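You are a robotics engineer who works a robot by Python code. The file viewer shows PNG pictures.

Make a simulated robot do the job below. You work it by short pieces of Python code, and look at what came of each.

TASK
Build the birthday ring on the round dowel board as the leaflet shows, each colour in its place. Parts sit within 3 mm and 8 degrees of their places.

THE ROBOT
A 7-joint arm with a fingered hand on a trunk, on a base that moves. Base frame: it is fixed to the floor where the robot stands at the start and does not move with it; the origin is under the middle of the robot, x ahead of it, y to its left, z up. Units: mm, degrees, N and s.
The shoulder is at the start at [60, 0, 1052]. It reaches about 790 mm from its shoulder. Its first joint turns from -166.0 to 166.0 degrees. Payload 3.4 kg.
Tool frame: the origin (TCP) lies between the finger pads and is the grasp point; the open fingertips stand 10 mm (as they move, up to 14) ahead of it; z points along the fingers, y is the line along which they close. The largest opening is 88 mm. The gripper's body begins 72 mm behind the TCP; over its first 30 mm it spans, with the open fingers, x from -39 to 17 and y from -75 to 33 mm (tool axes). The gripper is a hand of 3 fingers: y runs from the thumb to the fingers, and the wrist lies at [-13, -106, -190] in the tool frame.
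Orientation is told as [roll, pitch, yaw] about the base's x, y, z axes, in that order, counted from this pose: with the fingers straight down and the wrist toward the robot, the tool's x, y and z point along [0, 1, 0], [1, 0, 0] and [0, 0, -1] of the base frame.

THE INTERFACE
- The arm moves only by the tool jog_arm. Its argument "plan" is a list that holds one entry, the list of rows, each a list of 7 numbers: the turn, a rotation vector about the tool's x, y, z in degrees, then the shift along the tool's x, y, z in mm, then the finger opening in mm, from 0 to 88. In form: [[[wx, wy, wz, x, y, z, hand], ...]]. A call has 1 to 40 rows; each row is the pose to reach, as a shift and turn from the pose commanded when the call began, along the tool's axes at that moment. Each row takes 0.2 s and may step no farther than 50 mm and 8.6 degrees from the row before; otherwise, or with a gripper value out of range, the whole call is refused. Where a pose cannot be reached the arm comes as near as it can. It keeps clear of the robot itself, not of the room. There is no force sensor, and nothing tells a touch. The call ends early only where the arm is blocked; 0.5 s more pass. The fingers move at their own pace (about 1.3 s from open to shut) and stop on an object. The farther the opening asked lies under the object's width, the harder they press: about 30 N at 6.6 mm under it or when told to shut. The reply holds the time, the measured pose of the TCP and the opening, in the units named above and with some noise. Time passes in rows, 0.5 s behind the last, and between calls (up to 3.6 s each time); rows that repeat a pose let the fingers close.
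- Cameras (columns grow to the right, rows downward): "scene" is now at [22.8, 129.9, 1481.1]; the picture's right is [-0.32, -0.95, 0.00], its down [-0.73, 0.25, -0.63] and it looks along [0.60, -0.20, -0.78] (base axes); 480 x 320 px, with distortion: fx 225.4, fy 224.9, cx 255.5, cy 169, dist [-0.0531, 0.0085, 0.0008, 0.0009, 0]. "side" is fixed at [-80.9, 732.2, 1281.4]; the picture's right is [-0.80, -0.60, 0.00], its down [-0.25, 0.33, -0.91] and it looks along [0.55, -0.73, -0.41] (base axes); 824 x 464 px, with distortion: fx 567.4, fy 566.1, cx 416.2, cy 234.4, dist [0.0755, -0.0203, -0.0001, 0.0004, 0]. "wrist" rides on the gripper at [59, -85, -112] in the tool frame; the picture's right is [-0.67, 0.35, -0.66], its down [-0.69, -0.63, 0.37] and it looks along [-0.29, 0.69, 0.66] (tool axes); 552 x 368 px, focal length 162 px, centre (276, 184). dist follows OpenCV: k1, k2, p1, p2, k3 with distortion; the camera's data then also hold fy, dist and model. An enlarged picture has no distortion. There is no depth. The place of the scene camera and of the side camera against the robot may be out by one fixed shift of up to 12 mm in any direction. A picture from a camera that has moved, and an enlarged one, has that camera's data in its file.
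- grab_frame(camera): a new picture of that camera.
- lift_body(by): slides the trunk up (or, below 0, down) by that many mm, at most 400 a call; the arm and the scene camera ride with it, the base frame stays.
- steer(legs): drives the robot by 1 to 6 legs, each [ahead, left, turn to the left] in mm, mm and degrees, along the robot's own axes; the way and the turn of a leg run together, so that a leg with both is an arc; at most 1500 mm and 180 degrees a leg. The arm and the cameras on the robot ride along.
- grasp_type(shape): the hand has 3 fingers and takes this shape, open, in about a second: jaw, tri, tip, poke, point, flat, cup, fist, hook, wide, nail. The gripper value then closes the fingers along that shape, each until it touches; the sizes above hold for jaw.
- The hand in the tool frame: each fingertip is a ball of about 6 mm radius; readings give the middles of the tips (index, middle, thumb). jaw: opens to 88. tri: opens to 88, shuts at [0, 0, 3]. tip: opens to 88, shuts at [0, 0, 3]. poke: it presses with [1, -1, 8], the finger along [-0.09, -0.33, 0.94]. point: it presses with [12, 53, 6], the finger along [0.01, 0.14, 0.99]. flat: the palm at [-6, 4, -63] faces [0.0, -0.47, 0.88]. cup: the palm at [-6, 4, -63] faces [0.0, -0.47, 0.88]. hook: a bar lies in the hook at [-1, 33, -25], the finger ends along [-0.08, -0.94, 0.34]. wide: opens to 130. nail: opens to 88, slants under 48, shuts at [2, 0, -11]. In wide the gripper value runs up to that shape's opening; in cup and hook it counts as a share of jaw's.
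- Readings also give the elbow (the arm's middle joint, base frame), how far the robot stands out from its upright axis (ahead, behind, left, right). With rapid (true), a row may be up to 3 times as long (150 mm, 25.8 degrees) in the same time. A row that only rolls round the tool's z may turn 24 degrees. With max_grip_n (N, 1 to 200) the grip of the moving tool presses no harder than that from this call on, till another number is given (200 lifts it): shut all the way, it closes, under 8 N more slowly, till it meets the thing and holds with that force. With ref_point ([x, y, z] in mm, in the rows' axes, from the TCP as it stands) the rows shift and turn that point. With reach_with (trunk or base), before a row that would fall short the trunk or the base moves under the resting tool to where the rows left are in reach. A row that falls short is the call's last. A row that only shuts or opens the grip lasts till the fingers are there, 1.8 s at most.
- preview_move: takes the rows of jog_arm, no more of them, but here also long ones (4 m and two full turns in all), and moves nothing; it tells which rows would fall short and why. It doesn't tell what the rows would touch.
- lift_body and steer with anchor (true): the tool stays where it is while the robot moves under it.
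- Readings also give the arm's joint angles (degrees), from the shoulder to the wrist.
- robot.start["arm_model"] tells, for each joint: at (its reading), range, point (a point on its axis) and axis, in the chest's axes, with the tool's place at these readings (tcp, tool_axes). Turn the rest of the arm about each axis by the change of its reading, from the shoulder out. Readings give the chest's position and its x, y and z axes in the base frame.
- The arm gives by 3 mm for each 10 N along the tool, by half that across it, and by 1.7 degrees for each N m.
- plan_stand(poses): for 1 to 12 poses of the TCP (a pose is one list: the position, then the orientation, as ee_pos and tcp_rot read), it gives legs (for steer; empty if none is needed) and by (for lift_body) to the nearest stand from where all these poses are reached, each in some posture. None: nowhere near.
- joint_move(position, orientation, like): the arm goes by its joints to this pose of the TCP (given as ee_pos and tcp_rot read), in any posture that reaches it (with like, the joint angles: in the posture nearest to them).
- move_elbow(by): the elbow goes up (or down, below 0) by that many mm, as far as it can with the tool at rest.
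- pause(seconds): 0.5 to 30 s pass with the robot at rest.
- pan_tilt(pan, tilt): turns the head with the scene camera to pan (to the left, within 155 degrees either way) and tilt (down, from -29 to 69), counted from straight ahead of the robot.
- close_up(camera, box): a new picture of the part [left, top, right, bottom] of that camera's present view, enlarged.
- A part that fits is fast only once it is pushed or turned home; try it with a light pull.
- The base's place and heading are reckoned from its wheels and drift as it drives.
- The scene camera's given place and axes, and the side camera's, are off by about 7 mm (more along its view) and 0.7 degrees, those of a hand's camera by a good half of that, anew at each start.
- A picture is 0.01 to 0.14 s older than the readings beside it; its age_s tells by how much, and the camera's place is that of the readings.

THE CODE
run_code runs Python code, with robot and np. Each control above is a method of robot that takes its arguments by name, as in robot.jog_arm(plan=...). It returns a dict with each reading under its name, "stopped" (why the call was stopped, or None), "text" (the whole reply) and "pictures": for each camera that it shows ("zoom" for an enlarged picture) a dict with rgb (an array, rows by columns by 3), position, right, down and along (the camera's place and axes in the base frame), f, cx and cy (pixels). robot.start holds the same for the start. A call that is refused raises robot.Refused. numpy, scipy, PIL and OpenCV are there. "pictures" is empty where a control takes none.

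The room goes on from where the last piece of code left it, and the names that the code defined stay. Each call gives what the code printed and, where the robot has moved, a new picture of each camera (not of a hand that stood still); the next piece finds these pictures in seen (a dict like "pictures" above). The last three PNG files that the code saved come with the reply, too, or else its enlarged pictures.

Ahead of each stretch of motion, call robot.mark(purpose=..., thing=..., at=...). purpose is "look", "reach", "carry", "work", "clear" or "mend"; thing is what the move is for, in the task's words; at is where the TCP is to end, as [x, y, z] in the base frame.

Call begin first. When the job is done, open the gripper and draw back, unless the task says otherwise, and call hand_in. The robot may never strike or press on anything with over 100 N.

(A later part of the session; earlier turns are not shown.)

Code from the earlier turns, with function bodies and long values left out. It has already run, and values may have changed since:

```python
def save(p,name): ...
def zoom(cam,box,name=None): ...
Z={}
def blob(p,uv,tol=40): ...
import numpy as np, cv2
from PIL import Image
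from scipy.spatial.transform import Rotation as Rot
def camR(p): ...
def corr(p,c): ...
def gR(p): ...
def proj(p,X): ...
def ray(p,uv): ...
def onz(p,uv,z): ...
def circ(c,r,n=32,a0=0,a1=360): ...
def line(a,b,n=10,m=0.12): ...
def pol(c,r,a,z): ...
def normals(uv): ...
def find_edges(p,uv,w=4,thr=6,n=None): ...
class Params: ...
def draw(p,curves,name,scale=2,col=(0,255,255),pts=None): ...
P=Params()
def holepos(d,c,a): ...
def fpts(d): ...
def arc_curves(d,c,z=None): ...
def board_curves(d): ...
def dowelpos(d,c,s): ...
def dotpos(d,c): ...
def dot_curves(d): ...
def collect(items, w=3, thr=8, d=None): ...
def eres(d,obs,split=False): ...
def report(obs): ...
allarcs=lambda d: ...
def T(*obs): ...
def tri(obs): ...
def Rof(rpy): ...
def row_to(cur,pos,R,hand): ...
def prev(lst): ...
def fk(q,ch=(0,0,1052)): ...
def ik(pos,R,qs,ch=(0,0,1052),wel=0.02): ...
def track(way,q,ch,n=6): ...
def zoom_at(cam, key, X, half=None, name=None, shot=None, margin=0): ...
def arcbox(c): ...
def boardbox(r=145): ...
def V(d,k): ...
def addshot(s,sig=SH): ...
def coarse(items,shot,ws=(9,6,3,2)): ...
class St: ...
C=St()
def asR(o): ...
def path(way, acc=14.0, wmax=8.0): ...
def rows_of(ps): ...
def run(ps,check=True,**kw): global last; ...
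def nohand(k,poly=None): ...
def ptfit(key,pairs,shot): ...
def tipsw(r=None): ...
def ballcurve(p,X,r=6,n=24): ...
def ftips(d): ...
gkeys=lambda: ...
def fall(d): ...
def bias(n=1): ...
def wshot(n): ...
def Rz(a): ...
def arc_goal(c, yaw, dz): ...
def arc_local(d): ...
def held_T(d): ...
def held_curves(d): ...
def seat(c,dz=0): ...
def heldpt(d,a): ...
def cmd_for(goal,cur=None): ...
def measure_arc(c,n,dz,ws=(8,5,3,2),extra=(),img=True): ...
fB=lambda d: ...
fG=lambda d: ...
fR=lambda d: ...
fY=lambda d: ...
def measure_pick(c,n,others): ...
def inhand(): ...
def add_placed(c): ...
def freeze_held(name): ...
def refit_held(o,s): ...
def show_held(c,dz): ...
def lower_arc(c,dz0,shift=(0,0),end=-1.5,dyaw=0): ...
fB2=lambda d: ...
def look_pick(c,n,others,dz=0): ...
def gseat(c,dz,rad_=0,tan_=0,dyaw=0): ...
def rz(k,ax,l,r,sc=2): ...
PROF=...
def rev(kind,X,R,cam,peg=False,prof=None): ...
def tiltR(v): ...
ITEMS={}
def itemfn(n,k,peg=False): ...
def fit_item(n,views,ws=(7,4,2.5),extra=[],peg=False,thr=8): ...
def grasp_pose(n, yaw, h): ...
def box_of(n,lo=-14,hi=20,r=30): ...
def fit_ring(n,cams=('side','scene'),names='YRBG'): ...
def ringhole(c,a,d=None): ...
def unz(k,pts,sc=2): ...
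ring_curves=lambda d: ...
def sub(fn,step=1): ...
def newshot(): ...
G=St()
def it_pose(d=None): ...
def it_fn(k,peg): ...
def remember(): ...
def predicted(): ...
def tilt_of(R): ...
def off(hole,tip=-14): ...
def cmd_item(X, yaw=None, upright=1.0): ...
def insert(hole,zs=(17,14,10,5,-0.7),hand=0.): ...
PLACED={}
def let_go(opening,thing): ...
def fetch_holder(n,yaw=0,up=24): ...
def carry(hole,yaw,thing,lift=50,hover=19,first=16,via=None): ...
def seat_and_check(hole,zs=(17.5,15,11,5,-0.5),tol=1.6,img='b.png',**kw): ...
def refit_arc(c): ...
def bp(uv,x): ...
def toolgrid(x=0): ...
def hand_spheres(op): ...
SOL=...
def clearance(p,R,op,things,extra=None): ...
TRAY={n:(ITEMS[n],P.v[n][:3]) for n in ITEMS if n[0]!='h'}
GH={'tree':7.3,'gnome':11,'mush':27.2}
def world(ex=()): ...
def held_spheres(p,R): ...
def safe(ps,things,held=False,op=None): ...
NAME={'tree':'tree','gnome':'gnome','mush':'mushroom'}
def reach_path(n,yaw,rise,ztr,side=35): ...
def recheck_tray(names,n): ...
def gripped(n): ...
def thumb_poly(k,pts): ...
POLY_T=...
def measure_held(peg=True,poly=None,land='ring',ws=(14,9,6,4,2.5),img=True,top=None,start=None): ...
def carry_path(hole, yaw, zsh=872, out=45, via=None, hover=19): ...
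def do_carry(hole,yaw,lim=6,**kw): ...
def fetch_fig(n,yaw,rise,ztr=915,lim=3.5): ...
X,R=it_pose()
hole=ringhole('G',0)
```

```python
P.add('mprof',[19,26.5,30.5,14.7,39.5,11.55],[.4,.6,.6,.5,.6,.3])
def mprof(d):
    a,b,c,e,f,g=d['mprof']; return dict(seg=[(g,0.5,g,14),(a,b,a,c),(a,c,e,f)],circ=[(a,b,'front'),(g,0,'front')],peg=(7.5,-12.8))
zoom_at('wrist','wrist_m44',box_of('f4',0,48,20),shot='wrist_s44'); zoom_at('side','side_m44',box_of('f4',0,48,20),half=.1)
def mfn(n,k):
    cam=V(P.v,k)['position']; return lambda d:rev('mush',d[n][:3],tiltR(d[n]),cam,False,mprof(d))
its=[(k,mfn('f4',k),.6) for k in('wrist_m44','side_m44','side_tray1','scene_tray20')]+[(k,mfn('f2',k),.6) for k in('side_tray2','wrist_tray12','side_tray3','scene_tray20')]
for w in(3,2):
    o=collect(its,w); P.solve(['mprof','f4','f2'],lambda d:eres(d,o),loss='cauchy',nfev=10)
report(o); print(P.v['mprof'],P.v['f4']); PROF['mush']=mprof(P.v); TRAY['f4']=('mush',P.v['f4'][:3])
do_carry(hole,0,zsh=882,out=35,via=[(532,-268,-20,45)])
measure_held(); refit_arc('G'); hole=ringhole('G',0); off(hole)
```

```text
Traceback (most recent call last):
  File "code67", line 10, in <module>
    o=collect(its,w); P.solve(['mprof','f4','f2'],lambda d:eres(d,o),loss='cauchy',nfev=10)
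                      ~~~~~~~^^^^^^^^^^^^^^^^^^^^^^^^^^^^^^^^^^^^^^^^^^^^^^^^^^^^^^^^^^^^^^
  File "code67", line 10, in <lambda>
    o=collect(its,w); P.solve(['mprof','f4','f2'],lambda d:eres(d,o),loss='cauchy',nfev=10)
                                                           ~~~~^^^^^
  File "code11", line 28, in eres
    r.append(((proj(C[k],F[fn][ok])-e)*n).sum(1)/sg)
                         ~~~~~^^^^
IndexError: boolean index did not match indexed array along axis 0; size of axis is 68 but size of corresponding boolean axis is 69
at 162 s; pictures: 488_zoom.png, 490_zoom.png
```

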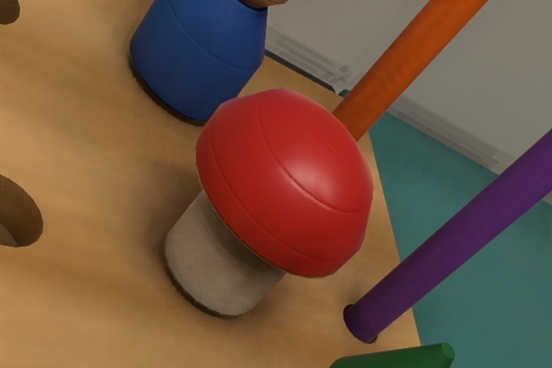

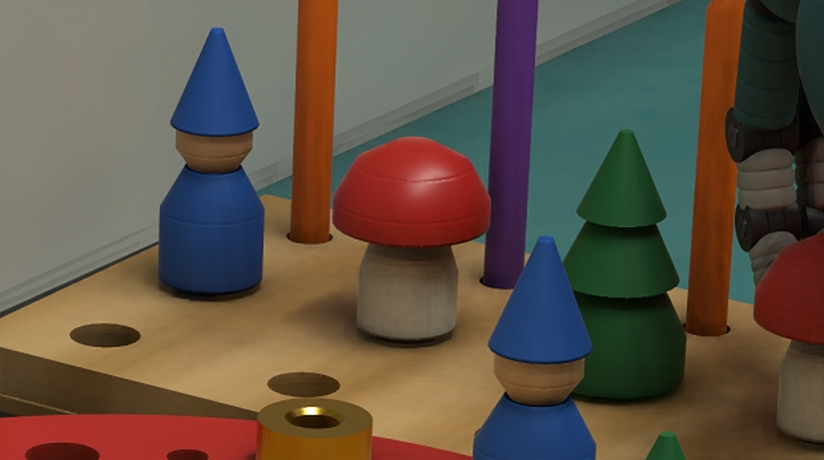

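```python
def rev(kind,X,R,cam,peg=False,prof=None):
    p0=PROF[kind]; pr=p0 if prof is None else prof; c=R.T@(cam-X); rho=np.hypot(c[0],c[1]); ph=np.arctan2(c[1],c[0]); out=[]
    segs=list(pr['seg']); s0=list(p0['seg']) if len(p0['seg'])==len(segs) else list(segs); c0=p0['circ'] if len(p0['circ'])==len(pr['circ']) else pr['circ']
    if peg:
        sg=(pr['peg'][0],pr['peg'][1]+1,pr['peg'][0],-3 if kind!='candle' else 16); segs.append(sg); s0.append(sg)
    for (r0,z0,r1,z1),q in zip(segs,s0):
        n=int(np.clip(np.hypot(q[2]-q[0],q[3]-q[1])/1.6,3,14)); t=np.linspace(.12,.88,n); r=r0+(r1-r0)*t; z=z0+(z1-z0)*t
        a=np.arccos(np.clip((r-(r1-r0)/(z1-z0)*(z-c[2]))/rho,-.99,.99))
        for s in(-1,1): out.append(np.stack([r*np.cos(ph+s*a),r*np.sin(ph+s*a),z],1))
    for (r,z,w),q in zip(pr['circ'],c0):
        a=ph+(np.linspace(0,2*np.pi,int(q[0]*2.4),endpoint=False) if w=='all' else np.linspace(-1.35,1.35,int(q[0]*1.2))+(np.pi if w=='back' else 0))
        out.append(np.stack([r*np.cos(a),r*np.sin(a),np.full(len(a),float(z))],1))
    return [o@R.T+X for o in out]
for w in(3,2):
    o=collect(its,w); P.solve(['mprof','f4','f2'],lambda d:eres(d,o),loss='cauchy',nfev=10)
report(o); print(P.v['mprof'],P.v['f4']); PROF['mush']=mprof(P.v); TRAY['f4']=('mush',P.v['f4'][:3])
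do_carry(hole,0,zsh=882,out=35,via=[(532,-268,-20,45)])
measure_held(); refit_arc('G'); hole=ringhole('G',0); off(hole)
```

```text
wrist_m44 65 med|r| px 0.24 inl 0.94
side_m44 64 med|r| px 0.29 inl 0.94
side_tray1 66 med|r| px 0.39 inl 0.98
scene_tray20 58 med|r| px 0.48 inl 0.90
side_tray2 65 med|r| px 0.32 inl 0.94
wrist_tray12 60 med|r| px 0.33 inl 0.87
side_tray3 36 med|r| px 0.13 inl 0.89
scene_tray20 58 med|r| px 0.23 inl 0.86
[18.93 25.74 31.38 14.55 39.39 11.95] [ 583.73 -397.53  819.54    0.26    0.08]
clearance 12c2 12c2 13c2 21c2 36f3 35B30 21R-30 16R-30 22R-30 46B30 43G30 34G30 34G30 34G30 32G30
t 165.2 rows 15 stopped None cmd [425.8  -80.58 887.43] err [-1.2  -1.72  1.27] rot [-0.06  0.26  0.2 ] open 25.9 tips [[6.3, 16.8, 3.1], [-10.0, 18.5, 2.9], [-0.7, -21.8, 1.3]] q [32.3, -14.5, 42.1, 136.9, 5.0, 17.3, 7.8] chest z 970.7
elbow [44.4, -109.4, 1230.4]
wrist_z45 24 med|r| px 0.84 inl 0.54
side_z45 39 med|r| px 0.43 inl 0.77
wrist_w45 269 med|r| px 0.27 inl 0.88
wrist_z45 51 med|r| px 0.46 inl 0.96
item [423.29 -85.36 855.92] tilt [0.32 2.05] moved [-1.74 -1.57 -1.41  0.32  2.05] sd [0.08 0.13 0.12 0.21 0.2 ] shot [-1.13 -1.71 -0.49  0.08  0.   -0.01] in hand [-4.31 -2.87 31.54]
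arc G [-0.41 -0.49 -0.34] -> [-0.45 -0.46 -0.19]
shoulder - hole [-1.75 -1.53 17.63] peg end - hole [-2.25 -1.45  3.64]
at 165 s; pictures: scene, wrist, side, a.png
```

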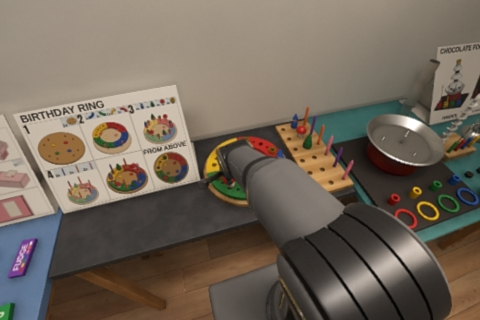

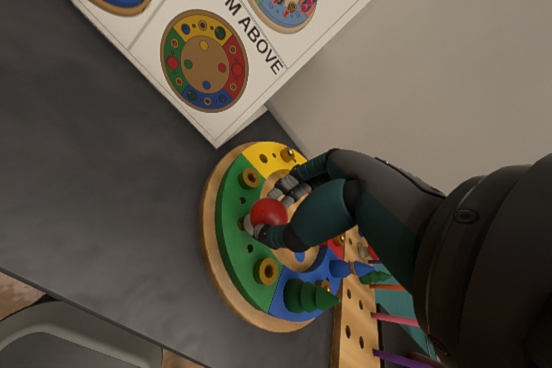

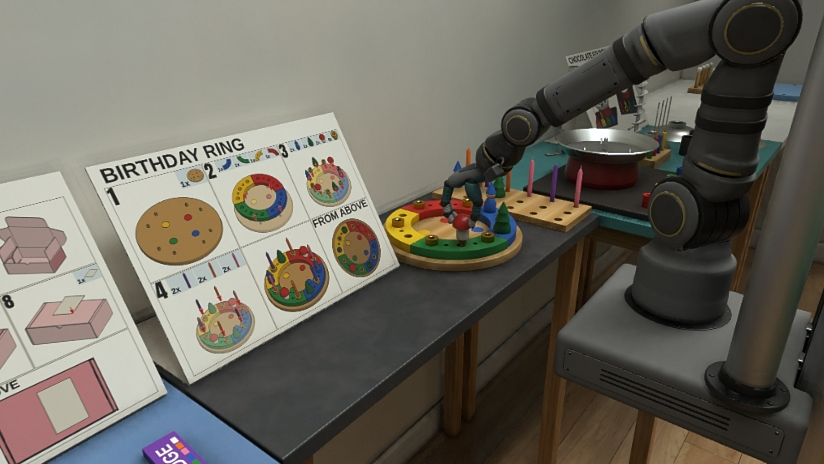

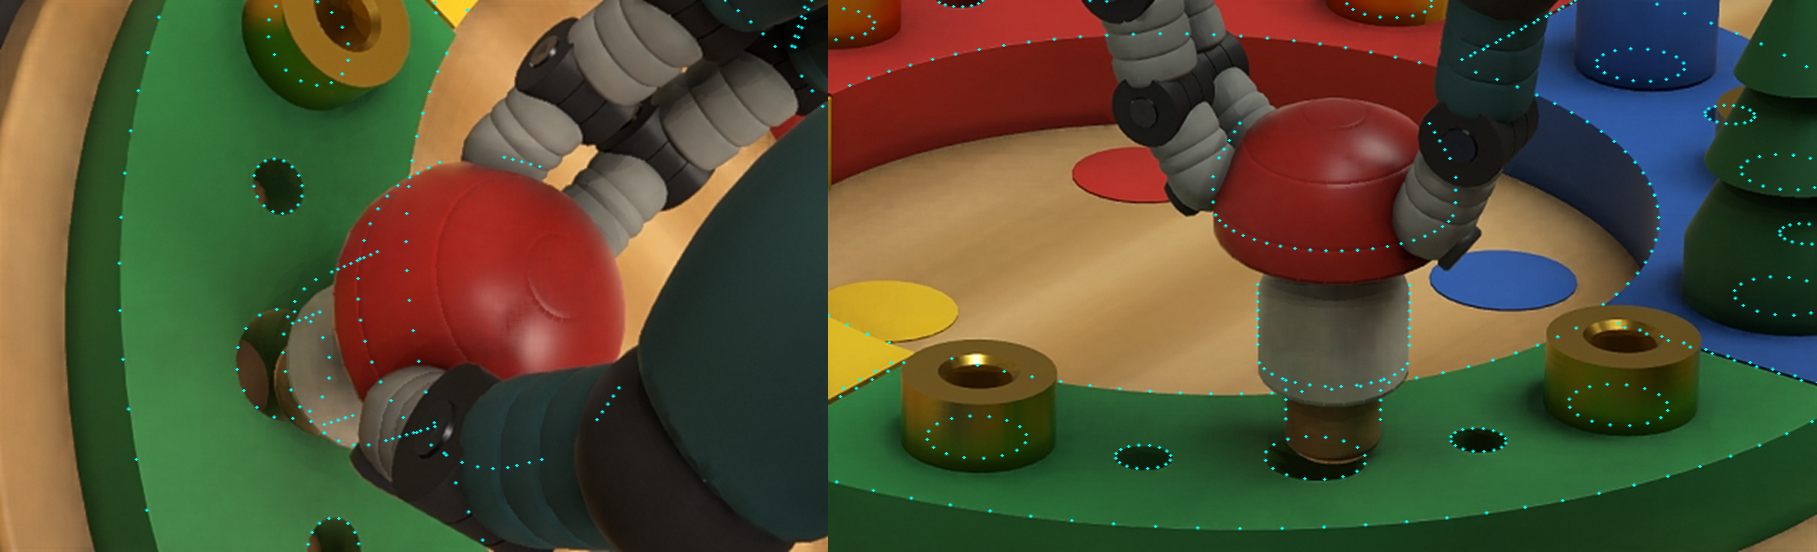

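```python
def refit_multi(peg=True,dzs=(-6,-4,-2,0),tl=((0,0),(5,0),(-5,0),(0,5),(0,-5)),img=True):
    n=G.n; kb,kd,s=f'wrist_z{n}',f'side_z{n}',f'wrist_s{n}'; pit=G.poly_it if G.kind!='holder' else G.poly
    its=[(kb,it_fn(kb,peg and G.kind=='candle'),.7,nohand(kb,pit)),(kd,it_fn(kd,peg),.7)]; base=P.v['it'].copy(); res=[]
    for dz in dzs:
        for t in tl:
            P.v['it']=np.r_[base[:2],base[2]+dz,t]
            for w in(12,7,4,2.5):
                o=collect(its,w,6); P.solve(['it'],lambda d:eres(d,o),loss='cauchy',fs=max(1,w/3),nfev=5)
            res.append((int(np.sum(np.abs(eres(P.v,o))*.7<.9)),P.v['it'].copy()))
    res.sort(key=lambda a:-a[0]); print([(a,b) for a,b in res[:4]])
    P.v['it']=res[0][1]; o=collect(its,2.5,6); G.o=o+G.o[2:]
    P.solve(['it',s],lambda d:eres(d,G.o),loss='cauchy',nfev=6); report(o); remember(); X,R=it_pose(); print('item',X,'tilt',tilt_of(R),'in hand',G.rel[0])
    if img:
        ex=ring_curves(P.v); A=draw(V(P.v,kb),it_fn(kb,peg)(P.v)+ex,None,1.5); B=draw(V(P.v,kd),it_fn(kd,peg)(P.v)+ex,None,1.2)
        Image.fromarray(np.hstack([A,B[:A.shape[0]]])).save('a.png')
P.prior['it']=(np.zeros(5),np.array([8,8,8,10,10.]))
refit_multi(); off(hole)
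```

```text
[(74, array([ 0.12, -4.59, -4.66, -5.57, -1.68])), (74, array([ 0.12, -4.59, -4.66, -5.57, -1.68])), (74, array([ 0.12, -4.59, -4.66, -5.57, -1.68])), (74, array([ 0.12, -4.59, -4.66, -5.57, -1.68]))]
wrist_z45 34 med|r| px 0.27 inl 0.91
side_z45 63 med|r| px 0.54 inl 0.78
item [425.14 -88.38 852.66] tilt [-5.54 -1.69] in hand [-7.28 -1.05 34.87]
shoulder - hole [ 0.16 -4.62 14.33] peg end - hole [ 0.57 -5.98  0.4 ]
at 165 s; pictures: a.png
```

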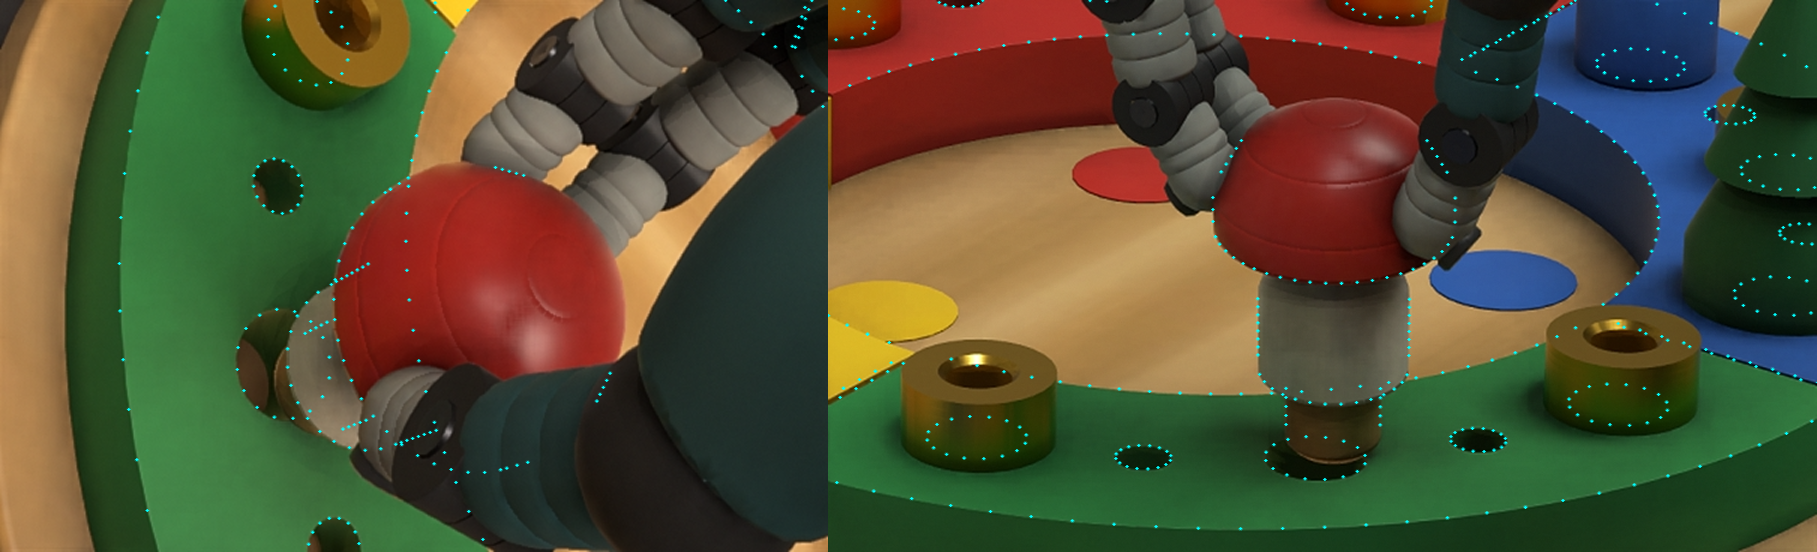

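```python
g=cmd_item(hole+[0,0,15.2])
mid=(C.p+g[0])/2+[0,0,.8]; Rm=C.R@Rot.from_rotvec(.5*Rot.from_matrix(C.R.T@g[1]).as_rotvec()).as_matrix()
print(g[0]-C.p)
r=run([(mid,Rm,0.),(g[0],g[1],0.)])
measure_held(); refit_multi(dzs=(-3,0),tl=((0,0),(4,0),(-4,0))); off(hole)
```

```text
[0.88 1.22 1.43]
t 166.2 rows 2 stopped None cmd [426.67 -79.36 888.86] err [ 0.13 -1.14 -0.16] rot [-0.41  0.07  0.19] open 25.9 tips [[6.3, 16.8, 3.1], [-10.0, 18.5, 2.9], [-0.7, -21.8, 1.3]] q [24.0, -12.1, 31.2, 136.3, 14.6, 18.4, -2.1] chest z 970.7
wrist_z46 34 med|r| px 0.30 inl 0.94
side_z46 72 med|r| px 0.56 inl 0.75
wrist_w46 258 med|r| px 0.26 inl 0.88
wrist_z46 55 med|r| px 0.53 inl 0.80
item [424.53 -84.14 852.86] tilt [-0.71 -0.28] moved [-0.46 -0.38 -0.67 -0.71 -0.28] sd [0.05 0.08 0.07 0.13 0.11] shot [-0.75 -0.13  0.15  0.02  0.03  0.01] in hand [-7.72 -1.5  35.52]
[(82, array([-0.45, -0.39, -0.69, -0.71, -0.29])), (82, array([-0.45, -0.39, -0.69, -0.71, -0.29])), (82, array([-0.45, -0.39, -0.69, -0.71, -0.29])), (82, array([-0.45, -0.39, -0.69, -0.71, -0.29]))]
wrist_z46 34 med|r| px 0.29 inl 0.94
side_z46 71 med|r| px 0.46 inl 0.76
item [424.53 -84.15 852.83] tilt [-0.71 -0.29] in hand [-7.73 -1.5  35.54]
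shoulder - hole [-0.45 -0.39 14.5 ] peg end - hole [-0.38 -0.57  0.5 ]
at 166 s; pictures: scene, wrist, side, a.png
```

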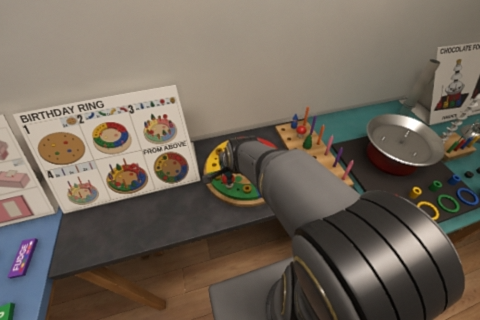

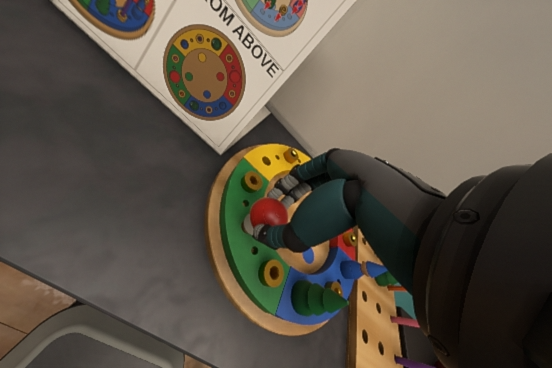

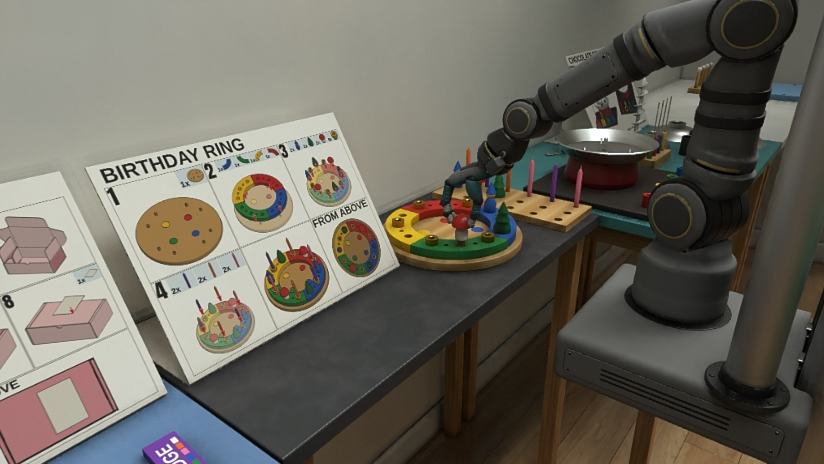

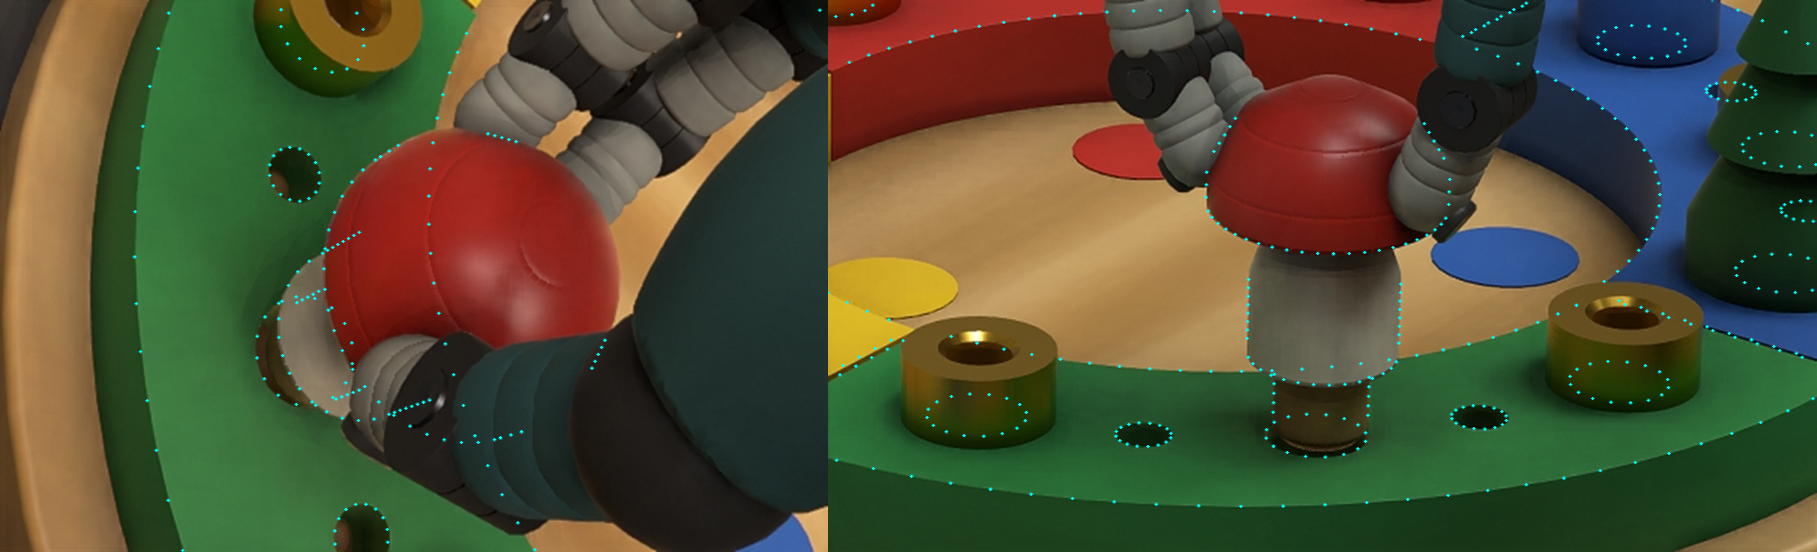

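```python
seat_and_check(hole,zs=(13,10,5,-0.5))
X,R=it_pose(); PLACED['G0']=('mush',np.r_[X[:2],hole[2]])
let_go(48,'mushroom')
fetch_fig('f3',-48,30,ztr=928,lim=3)
hole=ringhole('Y',-30); do_carry(hole,5,zsh=876,out=45,lim=5)
measure_held(); refit_arc('Y'); hole=ringhole('Y',-30); off(hole)
```

```text
t 167.5 rows 4 stopped None cmd [427.31 -79.41 873.9 ] err [0.59 0.31 0.9 ] rot [ 0.19 -0.12  0.26] open 26.0 tips [[6.3, 16.8, 3.1], [-10.0, 18.5, 2.9], [-0.7, -21.8, 1.3]] q [23.0, -9.3, 30.1, 137.3, 16.1, 15.1, -3.9] chest z 970.8
wrist_z47 33 med|r| px 0.24 inl 0.91
side_z47 63 med|r| px 0.43 inl 0.73
wrist_w47 239 med|r| px 0.23 inl 0.86
wrist_z47 46 med|r| px 0.63 inl 0.76
item [425.44 -83.59 838.92] tilt [-0.71 -0.11] moved [ 0.45  0.16  0.59 -0.71 -0.11] sd [0.06 0.07 0.06 0.13 0.12] shot [-0.61  1.05 -1.38 -0.02  0.    0.01] in hand [-7.47 -1.07 34.46]
shoulder - hole [0.45 0.16 0.59] peg end - hole [  0.48  -0.01 -13.4 ]
t 168.8 rows 1 stopped None cmd [427.31 -79.41 873.9 ] err [-1.41 -0.29 -0.1 ] rot [ 0.19 -0.12  0.26] open 46.8 tips [[5.8, 29.9, 3.8], [-8.9, 30.3, 4.2], [-0.5, -31.4, 1.5]] q [23.0, -9.3, 30.1, 137.4, 16.1, 15.0, -3.8] chest z 970.7
clearance 5G0 12G0 24G0 36G0 36B-30 31B30 13B30 24B30 45c3 18c3 11c3 10c3 8f4 7f4
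clearance 226wall 226wall 214wall 199wall 176f3 132f3 90f3 55f3 37f3 26f3 16f3 9f3 7f3 5f3
t 173.4 rows 15 stopped None cmd [ 528.86 -395.01  829.74] err [ 0.34 -1.49  0.36] rot [ 0.06 -0.22  0.2 ] open 27.5 tips [[4.8, 19.6, 2.5], [-9.3, 18.6, 2.3], [-0.5, -21.2, 2.3]] q [38.4, 28.9, 16.0, 100.3, -53.7, 25.5, 65.7] chest z 970.6
elbow [198.6, -238.1, 1184.3]
clearance 8f4 10f4 10c3 14c3 25f4 38R-30 23R-30 19R-30 25R-30 12R30 11R30 18R30 28R30 27Y0
t 176.7 rows 14 stopped None cmd [ 600.45 -129.58  867.64] err [ 1.15 -2.92 -0.44] rot [-0.01 -0.13 -0.1 ] open 26.8 tips [[6.0, 17.8, 2.7], [-9.3, 18.6, 2.3], [0.2, -21.9, 2.8]] q [34.6, 32.9, 43.6, 95.4, -41.0, 26.5, 24.0] chest z 970.7
elbow [214.2, -222.3, 1176.6]
wrist_z48 43 med|r| px 0.37 inl 0.88
side_z48 109 med|r| px 0.36 inl 0.88
wrist_w48 143 med|r| px 0.20 inl 0.91
wrist_z48 40 med|r| px 0.49 inl 0.82
item [ 600.47 -134.32  857.42] tilt [-2.19  0.98] moved [-0.34 -1.57  0.09 -2.19  0.98] sd [0.08 0.08 0.06 0.11 0.11] shot [-0.63  0.13  0.76 -0.01  0.1   0.14] in hand [-4.75 -0.35 10.21]
arc Y [ 0.5   0.21 -0.11] -> [-0.16  0.44  0.04]
shoulder - hole [-0.16 -1.47 19.27] peg end - hole [-0.4  -2.01  5.28]
at 177 s; pictures: scene, wrist, side, b.png, a.png
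```

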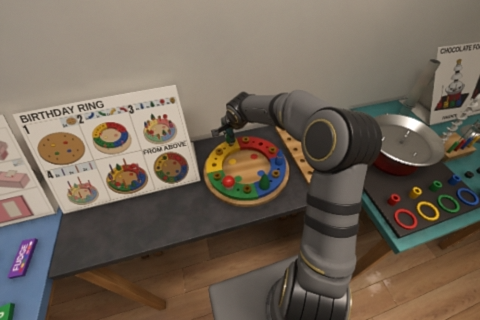

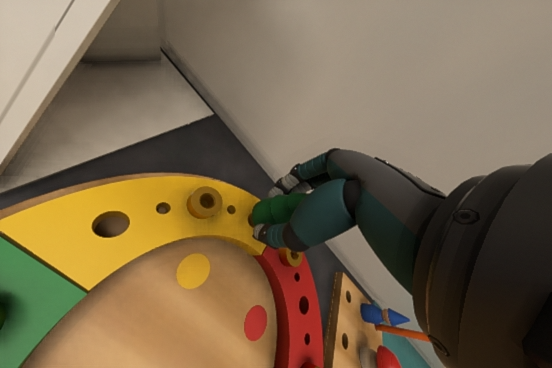

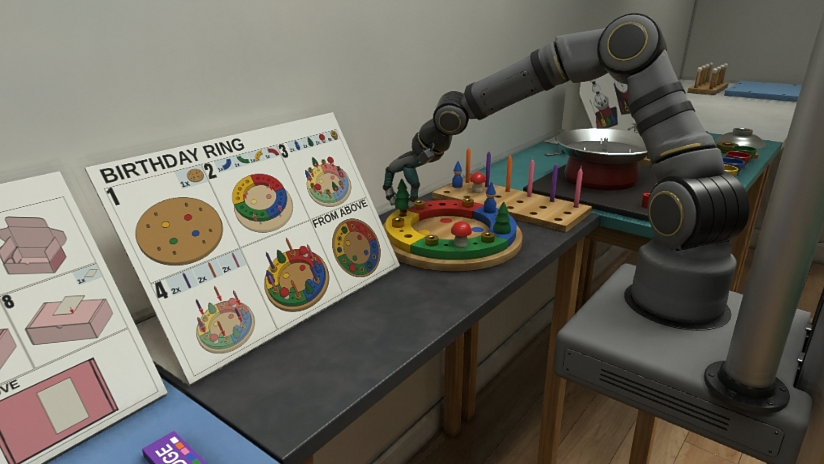

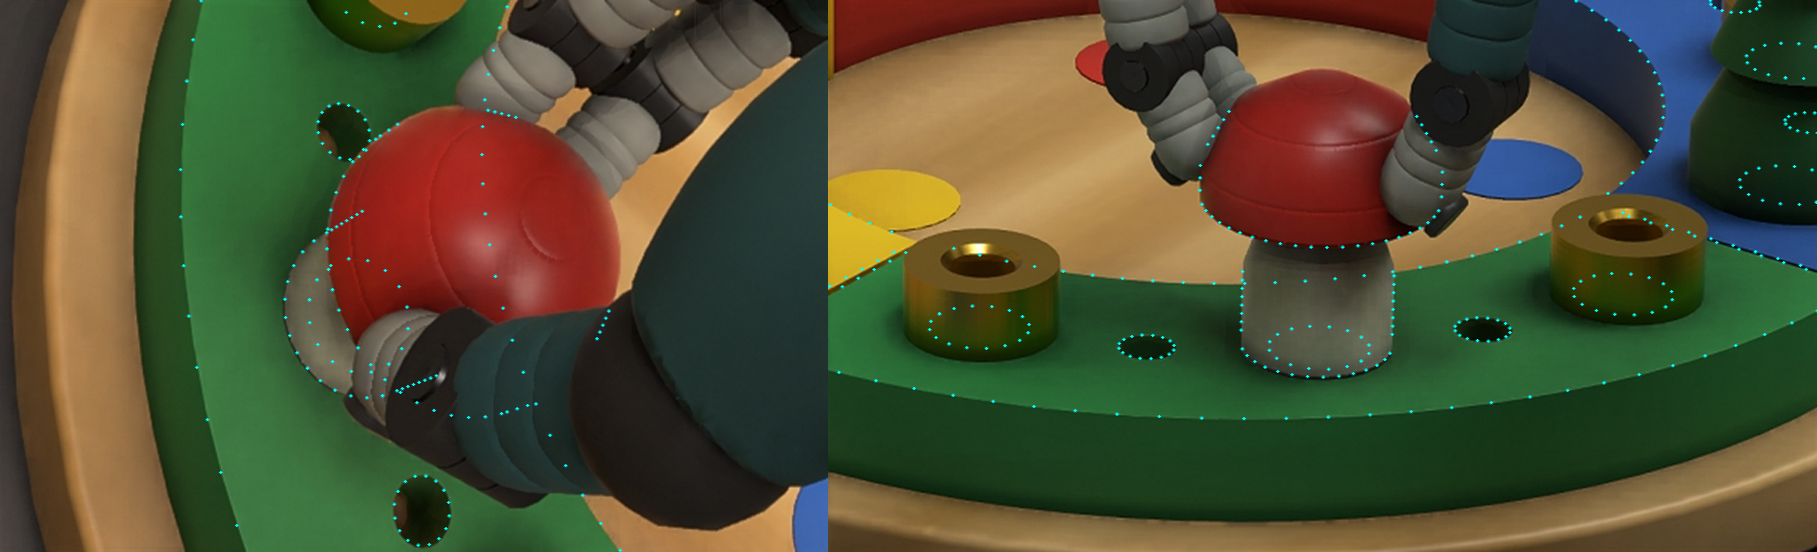

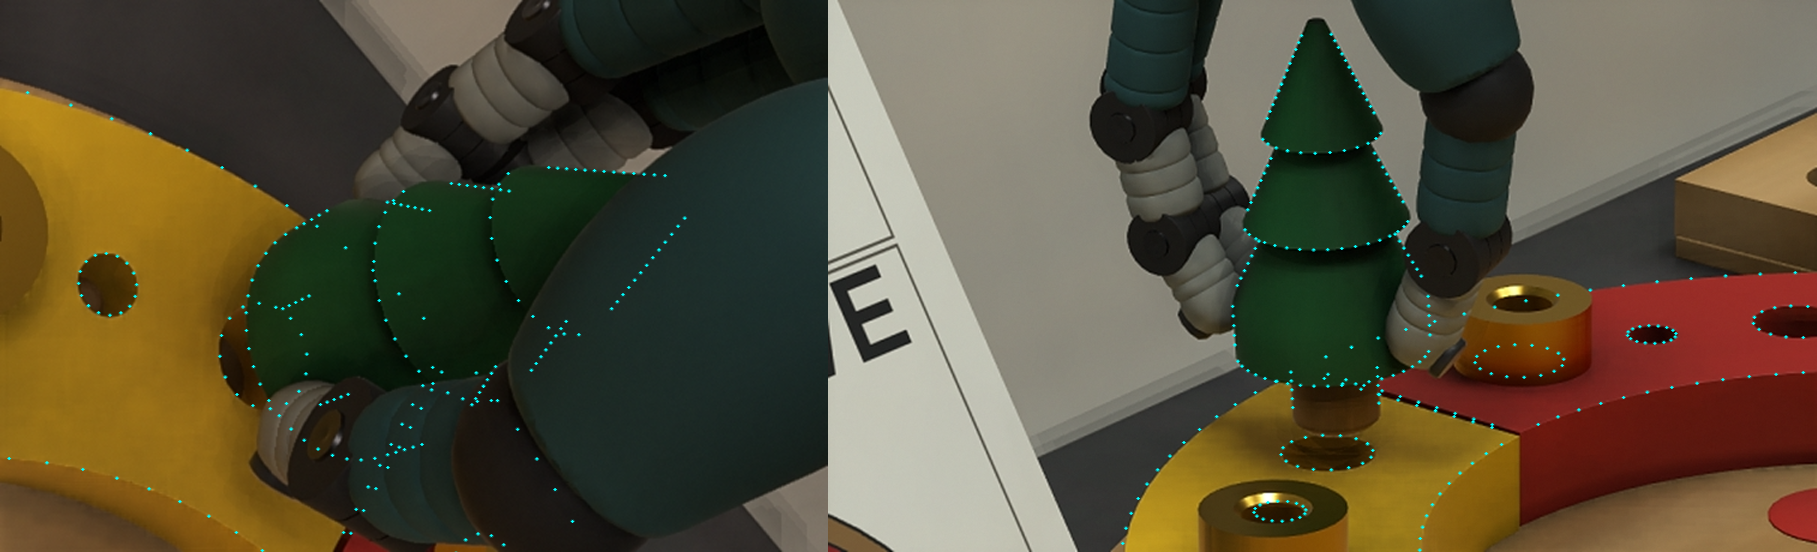

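```python
seat_and_check(hole,zs=(17.5,15,11,5,0),tol=1.8)
X,R=it_pose(); PLACED['Y-30']=('tree',np.r_[X[:2],hole[2]])
let_go(45,'tree')
fetch_fig('f5',-35,62,ztr=920,lim=3)
hole=ringhole('Y',30)
for kw in(dict(zsh=876,out=45),dict(zsh=876,out=45,via=[(528,-170,20,60)])):
    g,ps=carry_path(hole,33,**kw); print(len(ps)); safe(ps,world(),held=True,op=22)
```

```text
t 178.1 rows 5 stopped None cmd [ 600.44 -128.49  848.53] err [ 1.16 -0.01  0.87] rot [-0.02  0.13 -0.09] open 25.5 tips [[3.8, 17.7, 2.8], [-8.9, 18.9, 4.3], [0.2, -21.9, 2.8]] q [34.4, 34.3, 42.0, 97.3, -41.4, 21.8, 25.1] chest z 970.7
wrist_z49 49 med|r| px 0.12 inl 0.94
side_z49 102 med|r| px 0.41 inl 0.90
wrist_w49 129 med|r| px 0.25 inl 0.93
wrist_z49 36 med|r| px 0.71 inl 0.83
item [ 600.11 -132.6   838.69] tilt [-0.26  0.48] moved [-0.16 -0.14  0.36 -0.26  0.48] sd [0.07 0.07 0.06 0.1  0.1 ] shot [ 0.14  0.27  0.3   0.05 -0.   -0.02] in hand [-4.44 -0.84  9.66]
shoulder - hole [-0.16 -0.14  0.36] peg end - hole [ -0.28  -0.2  -13.64]
t 179.5 rows 1 stopped None cmd [ 600.44 -128.49  848.53] err [1.06 0.39 0.47] rot [-0.02  0.13 -0.09] open 43.5 tips [[4.3, 28.3, 3.6], [-8.4, 29.4, 3.0], [0.0, -29.2, 3.0]] q [34.3, 34.3, 41.9, 97.4, -41.4, 21.8, 25.1] chest z 970.7
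clearance 4Y-30 7Y-30 13Y-30 21Y-30 36Y-30 35wall 28wall 21wall 17wall 17wall 17wall 15f4 12f4 11f4
clearance 54wall 54wall 54wall 50wall 42wall 35wall 28wall 21wall 17wall 17wall 12f5 8f5 6f5 6f5
t 184.3 rows 15 stopped None cmd [ 642.31 -394.23  833.57] err [ 1.09 -1.27  0.93] rot [0.14 0.02 0.1 ] open 19.9 tips [[4.5, 14.8, 3.1], [-9.1, 15.9, 2.6], [-0.7, -15.8, 2.0]] q [36.7, 51.2, 25.1, 64.9, -44.5, 35.9, 38.3] chest z 971.3
elbow [258.1, -271.3, 1111.7]
15
clearance 13f4 15f4 18c5 21wall 23wall 31wall 44wall 30R30 13R30 12Y-30 6Y-30 20Y-30 22Y0 30G-30 25G-30
16
clearance 13f4 15f4 17c5 21wall 24wall 33wall 49wall 42R-30 34R-30 34R-30 37R30 33Y-30 32Y0 31Y0 30G-30 25G-30
at 184 s; pictures: scene, wrist, side, a.png, b.png
```

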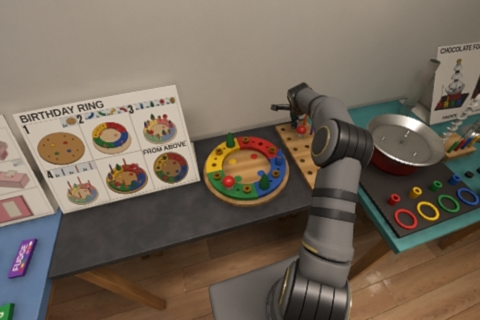

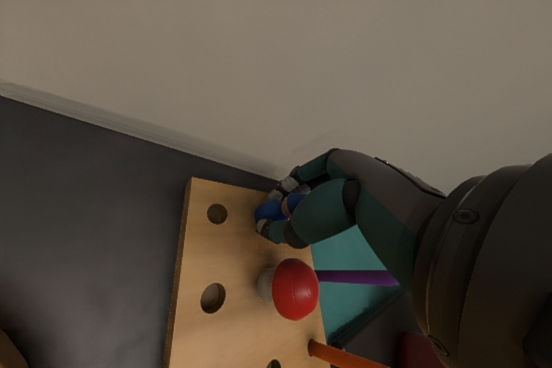

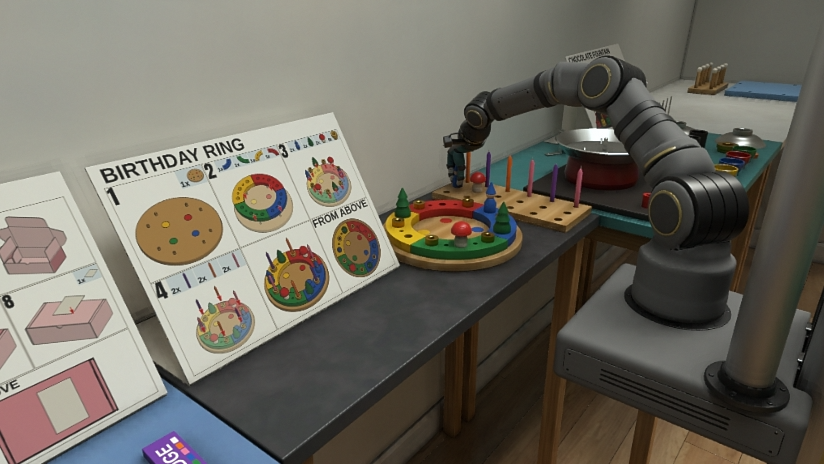

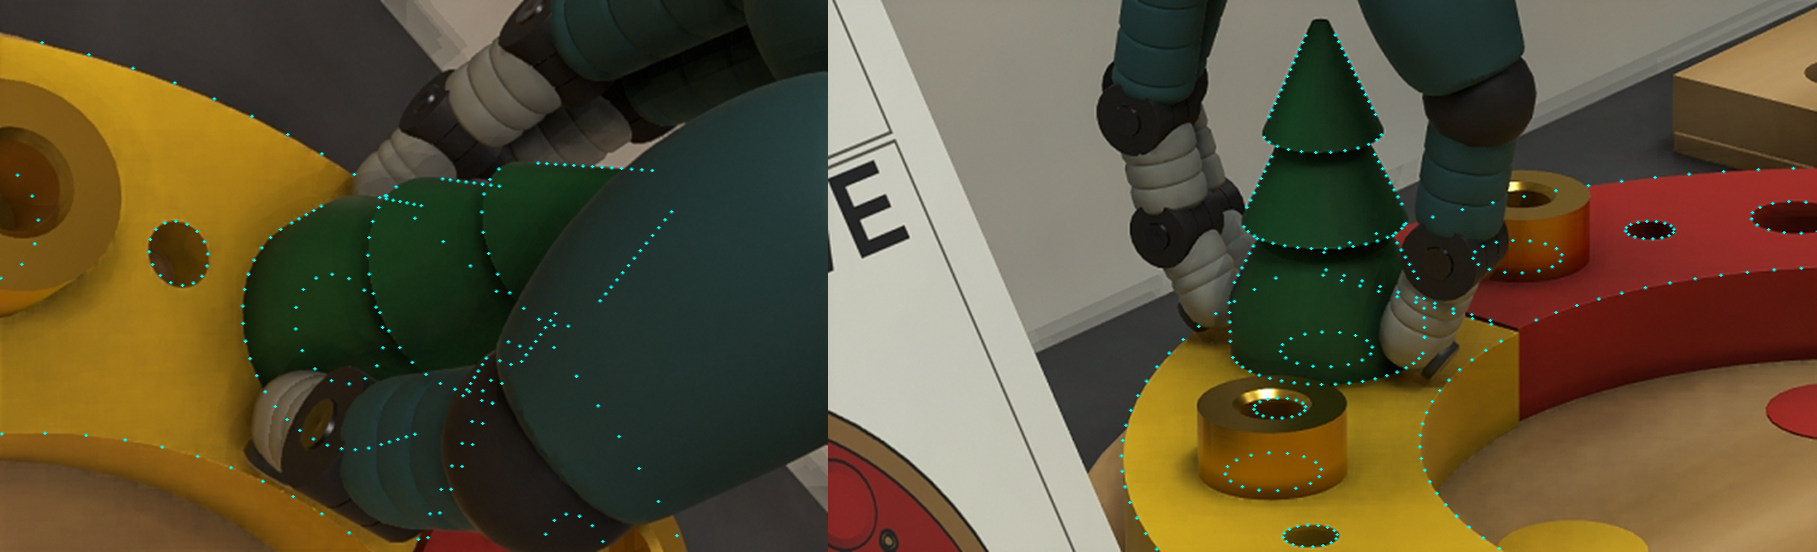

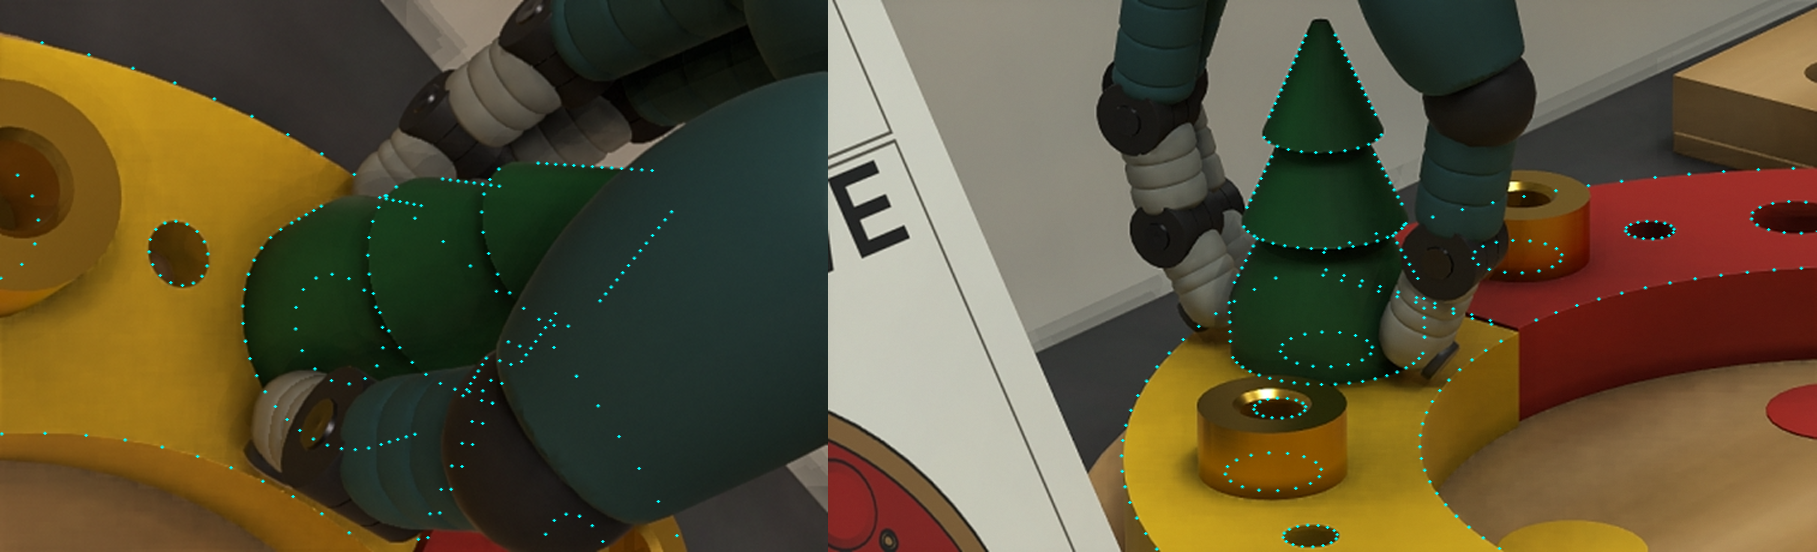

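```python
do_carry(hole,33,zsh=876,out=45,via=[(530,-170,20,60)])
measure_held(); refit_arc('Y'); hole=ringhole('Y',30); off(hole)
```

```text
clearance 13f4 15f4 17c5 21wall 23wall 33wall 49wall 42R-30 35R-30 35R30 36R30 31Y-30 32Y0 31Y0 30G-30 25G-30
t 188.0 rows 16 stopped None cmd [525.21 -54.58 871.33] err [0.19 0.78 0.47] rot [-0.02 -0.03  0.1 ] open 19.8 tips [[4.8, 14.1, 2.6], [-9.1, 15.9, 2.6], [0.4, -16.5, 1.3]] q [53.0, 32.4, 68.4, 110.4, -30.9, 23.9, -5.4] chest z 971.8
elbow [185.3, -251.1, 1185.1]
wrist_z50 42 med|r| px 0.26 inl 0.83
side_z50 84 med|r| px 0.57 inl 0.69
wrist_w50 129 med|r| px 0.29 inl 0.79
wrist_z50 36 med|r| px 0.42 inl 0.94
item [527.07 -57.13 858.29] tilt [0.25 0.12] moved [0.01 0.07 0.96 0.25 0.12] sd [0.06 0.06 0.06 0.09 0.09] shot [-0.53  0.01  0.3   0.06  0.01  0.01] in hand [-3.14  0.06 13.04]
arc Y [-0.16  0.44  0.04] -> [-0.23  0.33 -0.06]
shoulder - hole [ 0.05  0.06 19.93] peg end - hole [0.01 0.12 5.93]
at 188 s; pictures: scene, wrist, side, a.png
```

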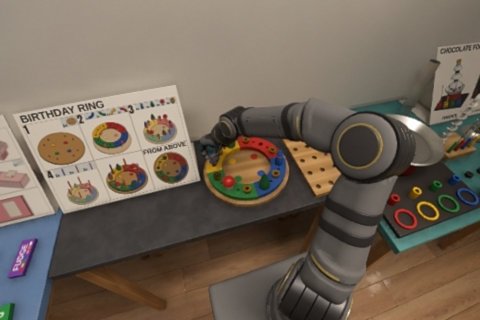

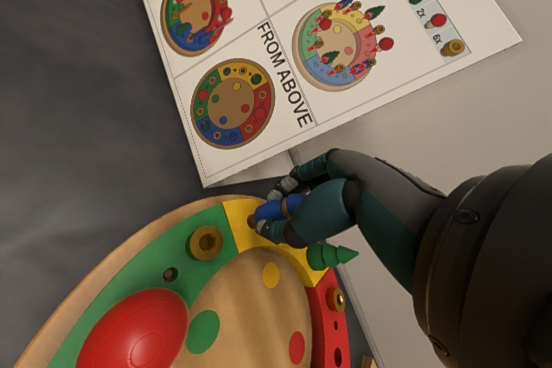

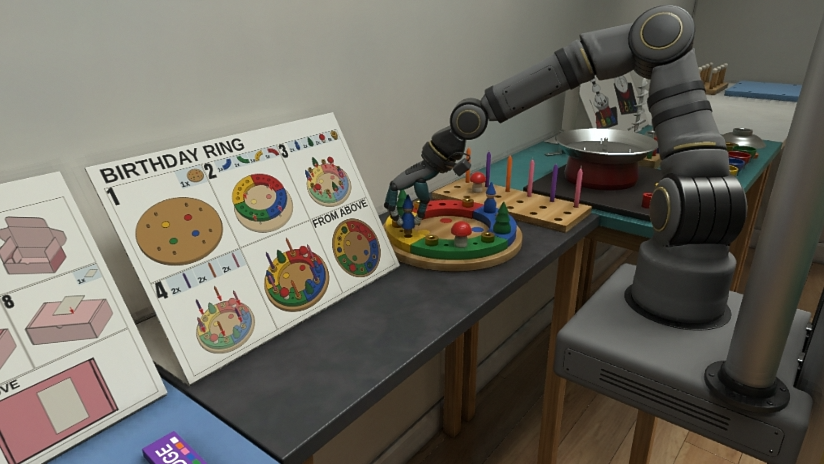

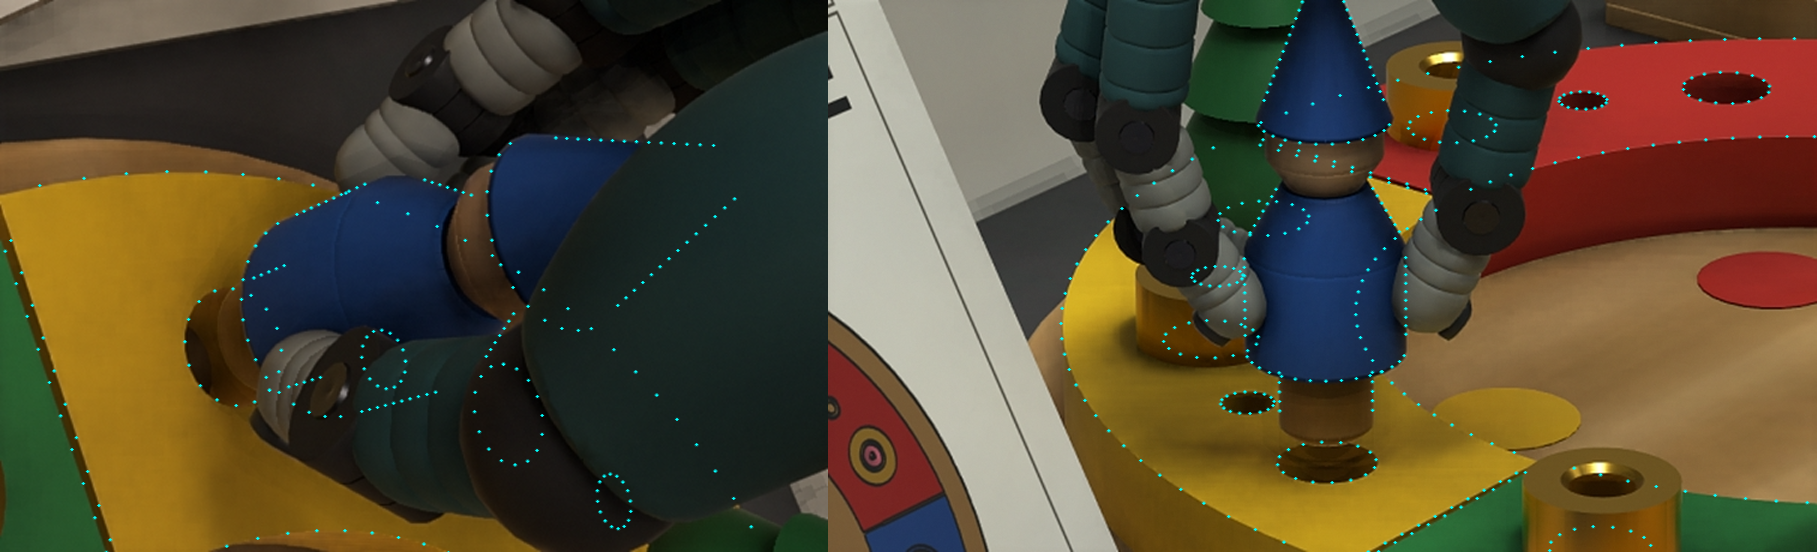

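```python
seat_and_check(hole,zs=(17,13,7,-0.5))
X,R=it_pose(); PLACED['Y30']=('gnome',np.r_[X[:2],hole[2]])
let_go(38,'gnome')
GH['mush']=25.0
tgt,ps=reach_path('f4',-10,58,920)
c=min(safe(ps,world(['f4'])),safe(ps,{'f4':TRAY['f4']})); assert c>3,c
robot.mark(purpose='reach',thing='mushroom',at=[float(x) for x in tgt])
ps.append((ps[-1][0],ps[-1][1],0.))
r=run(ps,max_grip_n=8); gripped('f4')
measure_held(peg=False,land=['c2','c3','c4'])
```

```text
t 189.2 rows 4 stopped None cmd [525.13 -54.58 850.88] err [-0.23 -1.72  1.82] rot [ 0.22 -0.04  0.1 ] open 19.9 tips [[4.8, 14.1, 2.6], [-9.1, 15.9, 2.6], [0.4, -16.5, 1.3]] q [50.4, 33.3, 64.5, 111.7, -32.6, 20.6, -4.5] chest z 971.8
wrist_z51 42 med|r| px 0.28 inl 0.86
side_z51 78 med|r| px 0.66 inl 0.65
wrist_w51 117 med|r| px 0.52 inl 0.73
wrist_z51 29 med|r| px 0.48 inl 0.72
item [526.66 -58.18 838.59] tilt [-0.04  0.09] moved [-0.38 -0.96  0.26 -0.04  0.09] sd [0.07 0.07 0.06 0.09 0.09] shot [-0.77 -0.67  1.48  0.04  0.02  0.04] in hand [-3.78 -0.77 12.31]
shoulder - hole [-0.38 -0.96  0.26] peg end - hole [ -0.4   -0.97 -13.74]
t 190.5 rows 1 stopped None cmd [525.13 -54.58 850.88] err [ 0.27 -2.22  0.02] rot [0.16 0.05 0.1 ] open 36.1 tips [[4.7, 25.0, 3.4], [-9.5, 25.4, 3.9], [0.5, -25.0, 2.7]] q [50.4, 33.4, 64.3, 111.7, -32.7, 20.5, -4.6] chest z 971.8
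clearance 5Y30 8Y30 12Y30 17Y30 28Y-30 30Y-30 55Y-30 56B30 64R-30 64c5 34c5 25c5 20c4 15c4
clearance 132wall 132wall 131wall 123wall 113wall 104wall 95wall 86wall 72f4 50f4 29f4 11f4 5f4 5f4
t 195.1 rows 15 stopped None cmd [ 584.22 -394.48  847.54] err [ 1.58 -1.62  0.16] rot [-0.05 -0.3   0.3 ] open 32.6 tips [[5.2, 20.9, 3.0], [-8.9, 20.7, 3.0], [0.4, -23.1, 1.8]] q [62.0, 46.8, 47.0, 81.5, -35.3, 29.8, 0.0] chest z 971.1
wrist_z52 38 med|r| px 0.18 inl 0.92
side_z52 57 med|r| px 0.47 inl 0.88
item [ 583.7  -397.27  820.92] tilt [2.03 4.49] moved [-0.03  0.26  1.39  1.77  4.41] sd [0.32 0.52 0.22 0.13 0.17] shot [-0.62  0.03  0.31 -0.01 -0.03 -0.02] in hand [-2.84 -0.03 26.61]
at 195 s; pictures: scene, wrist, side, b.png, a.png
```

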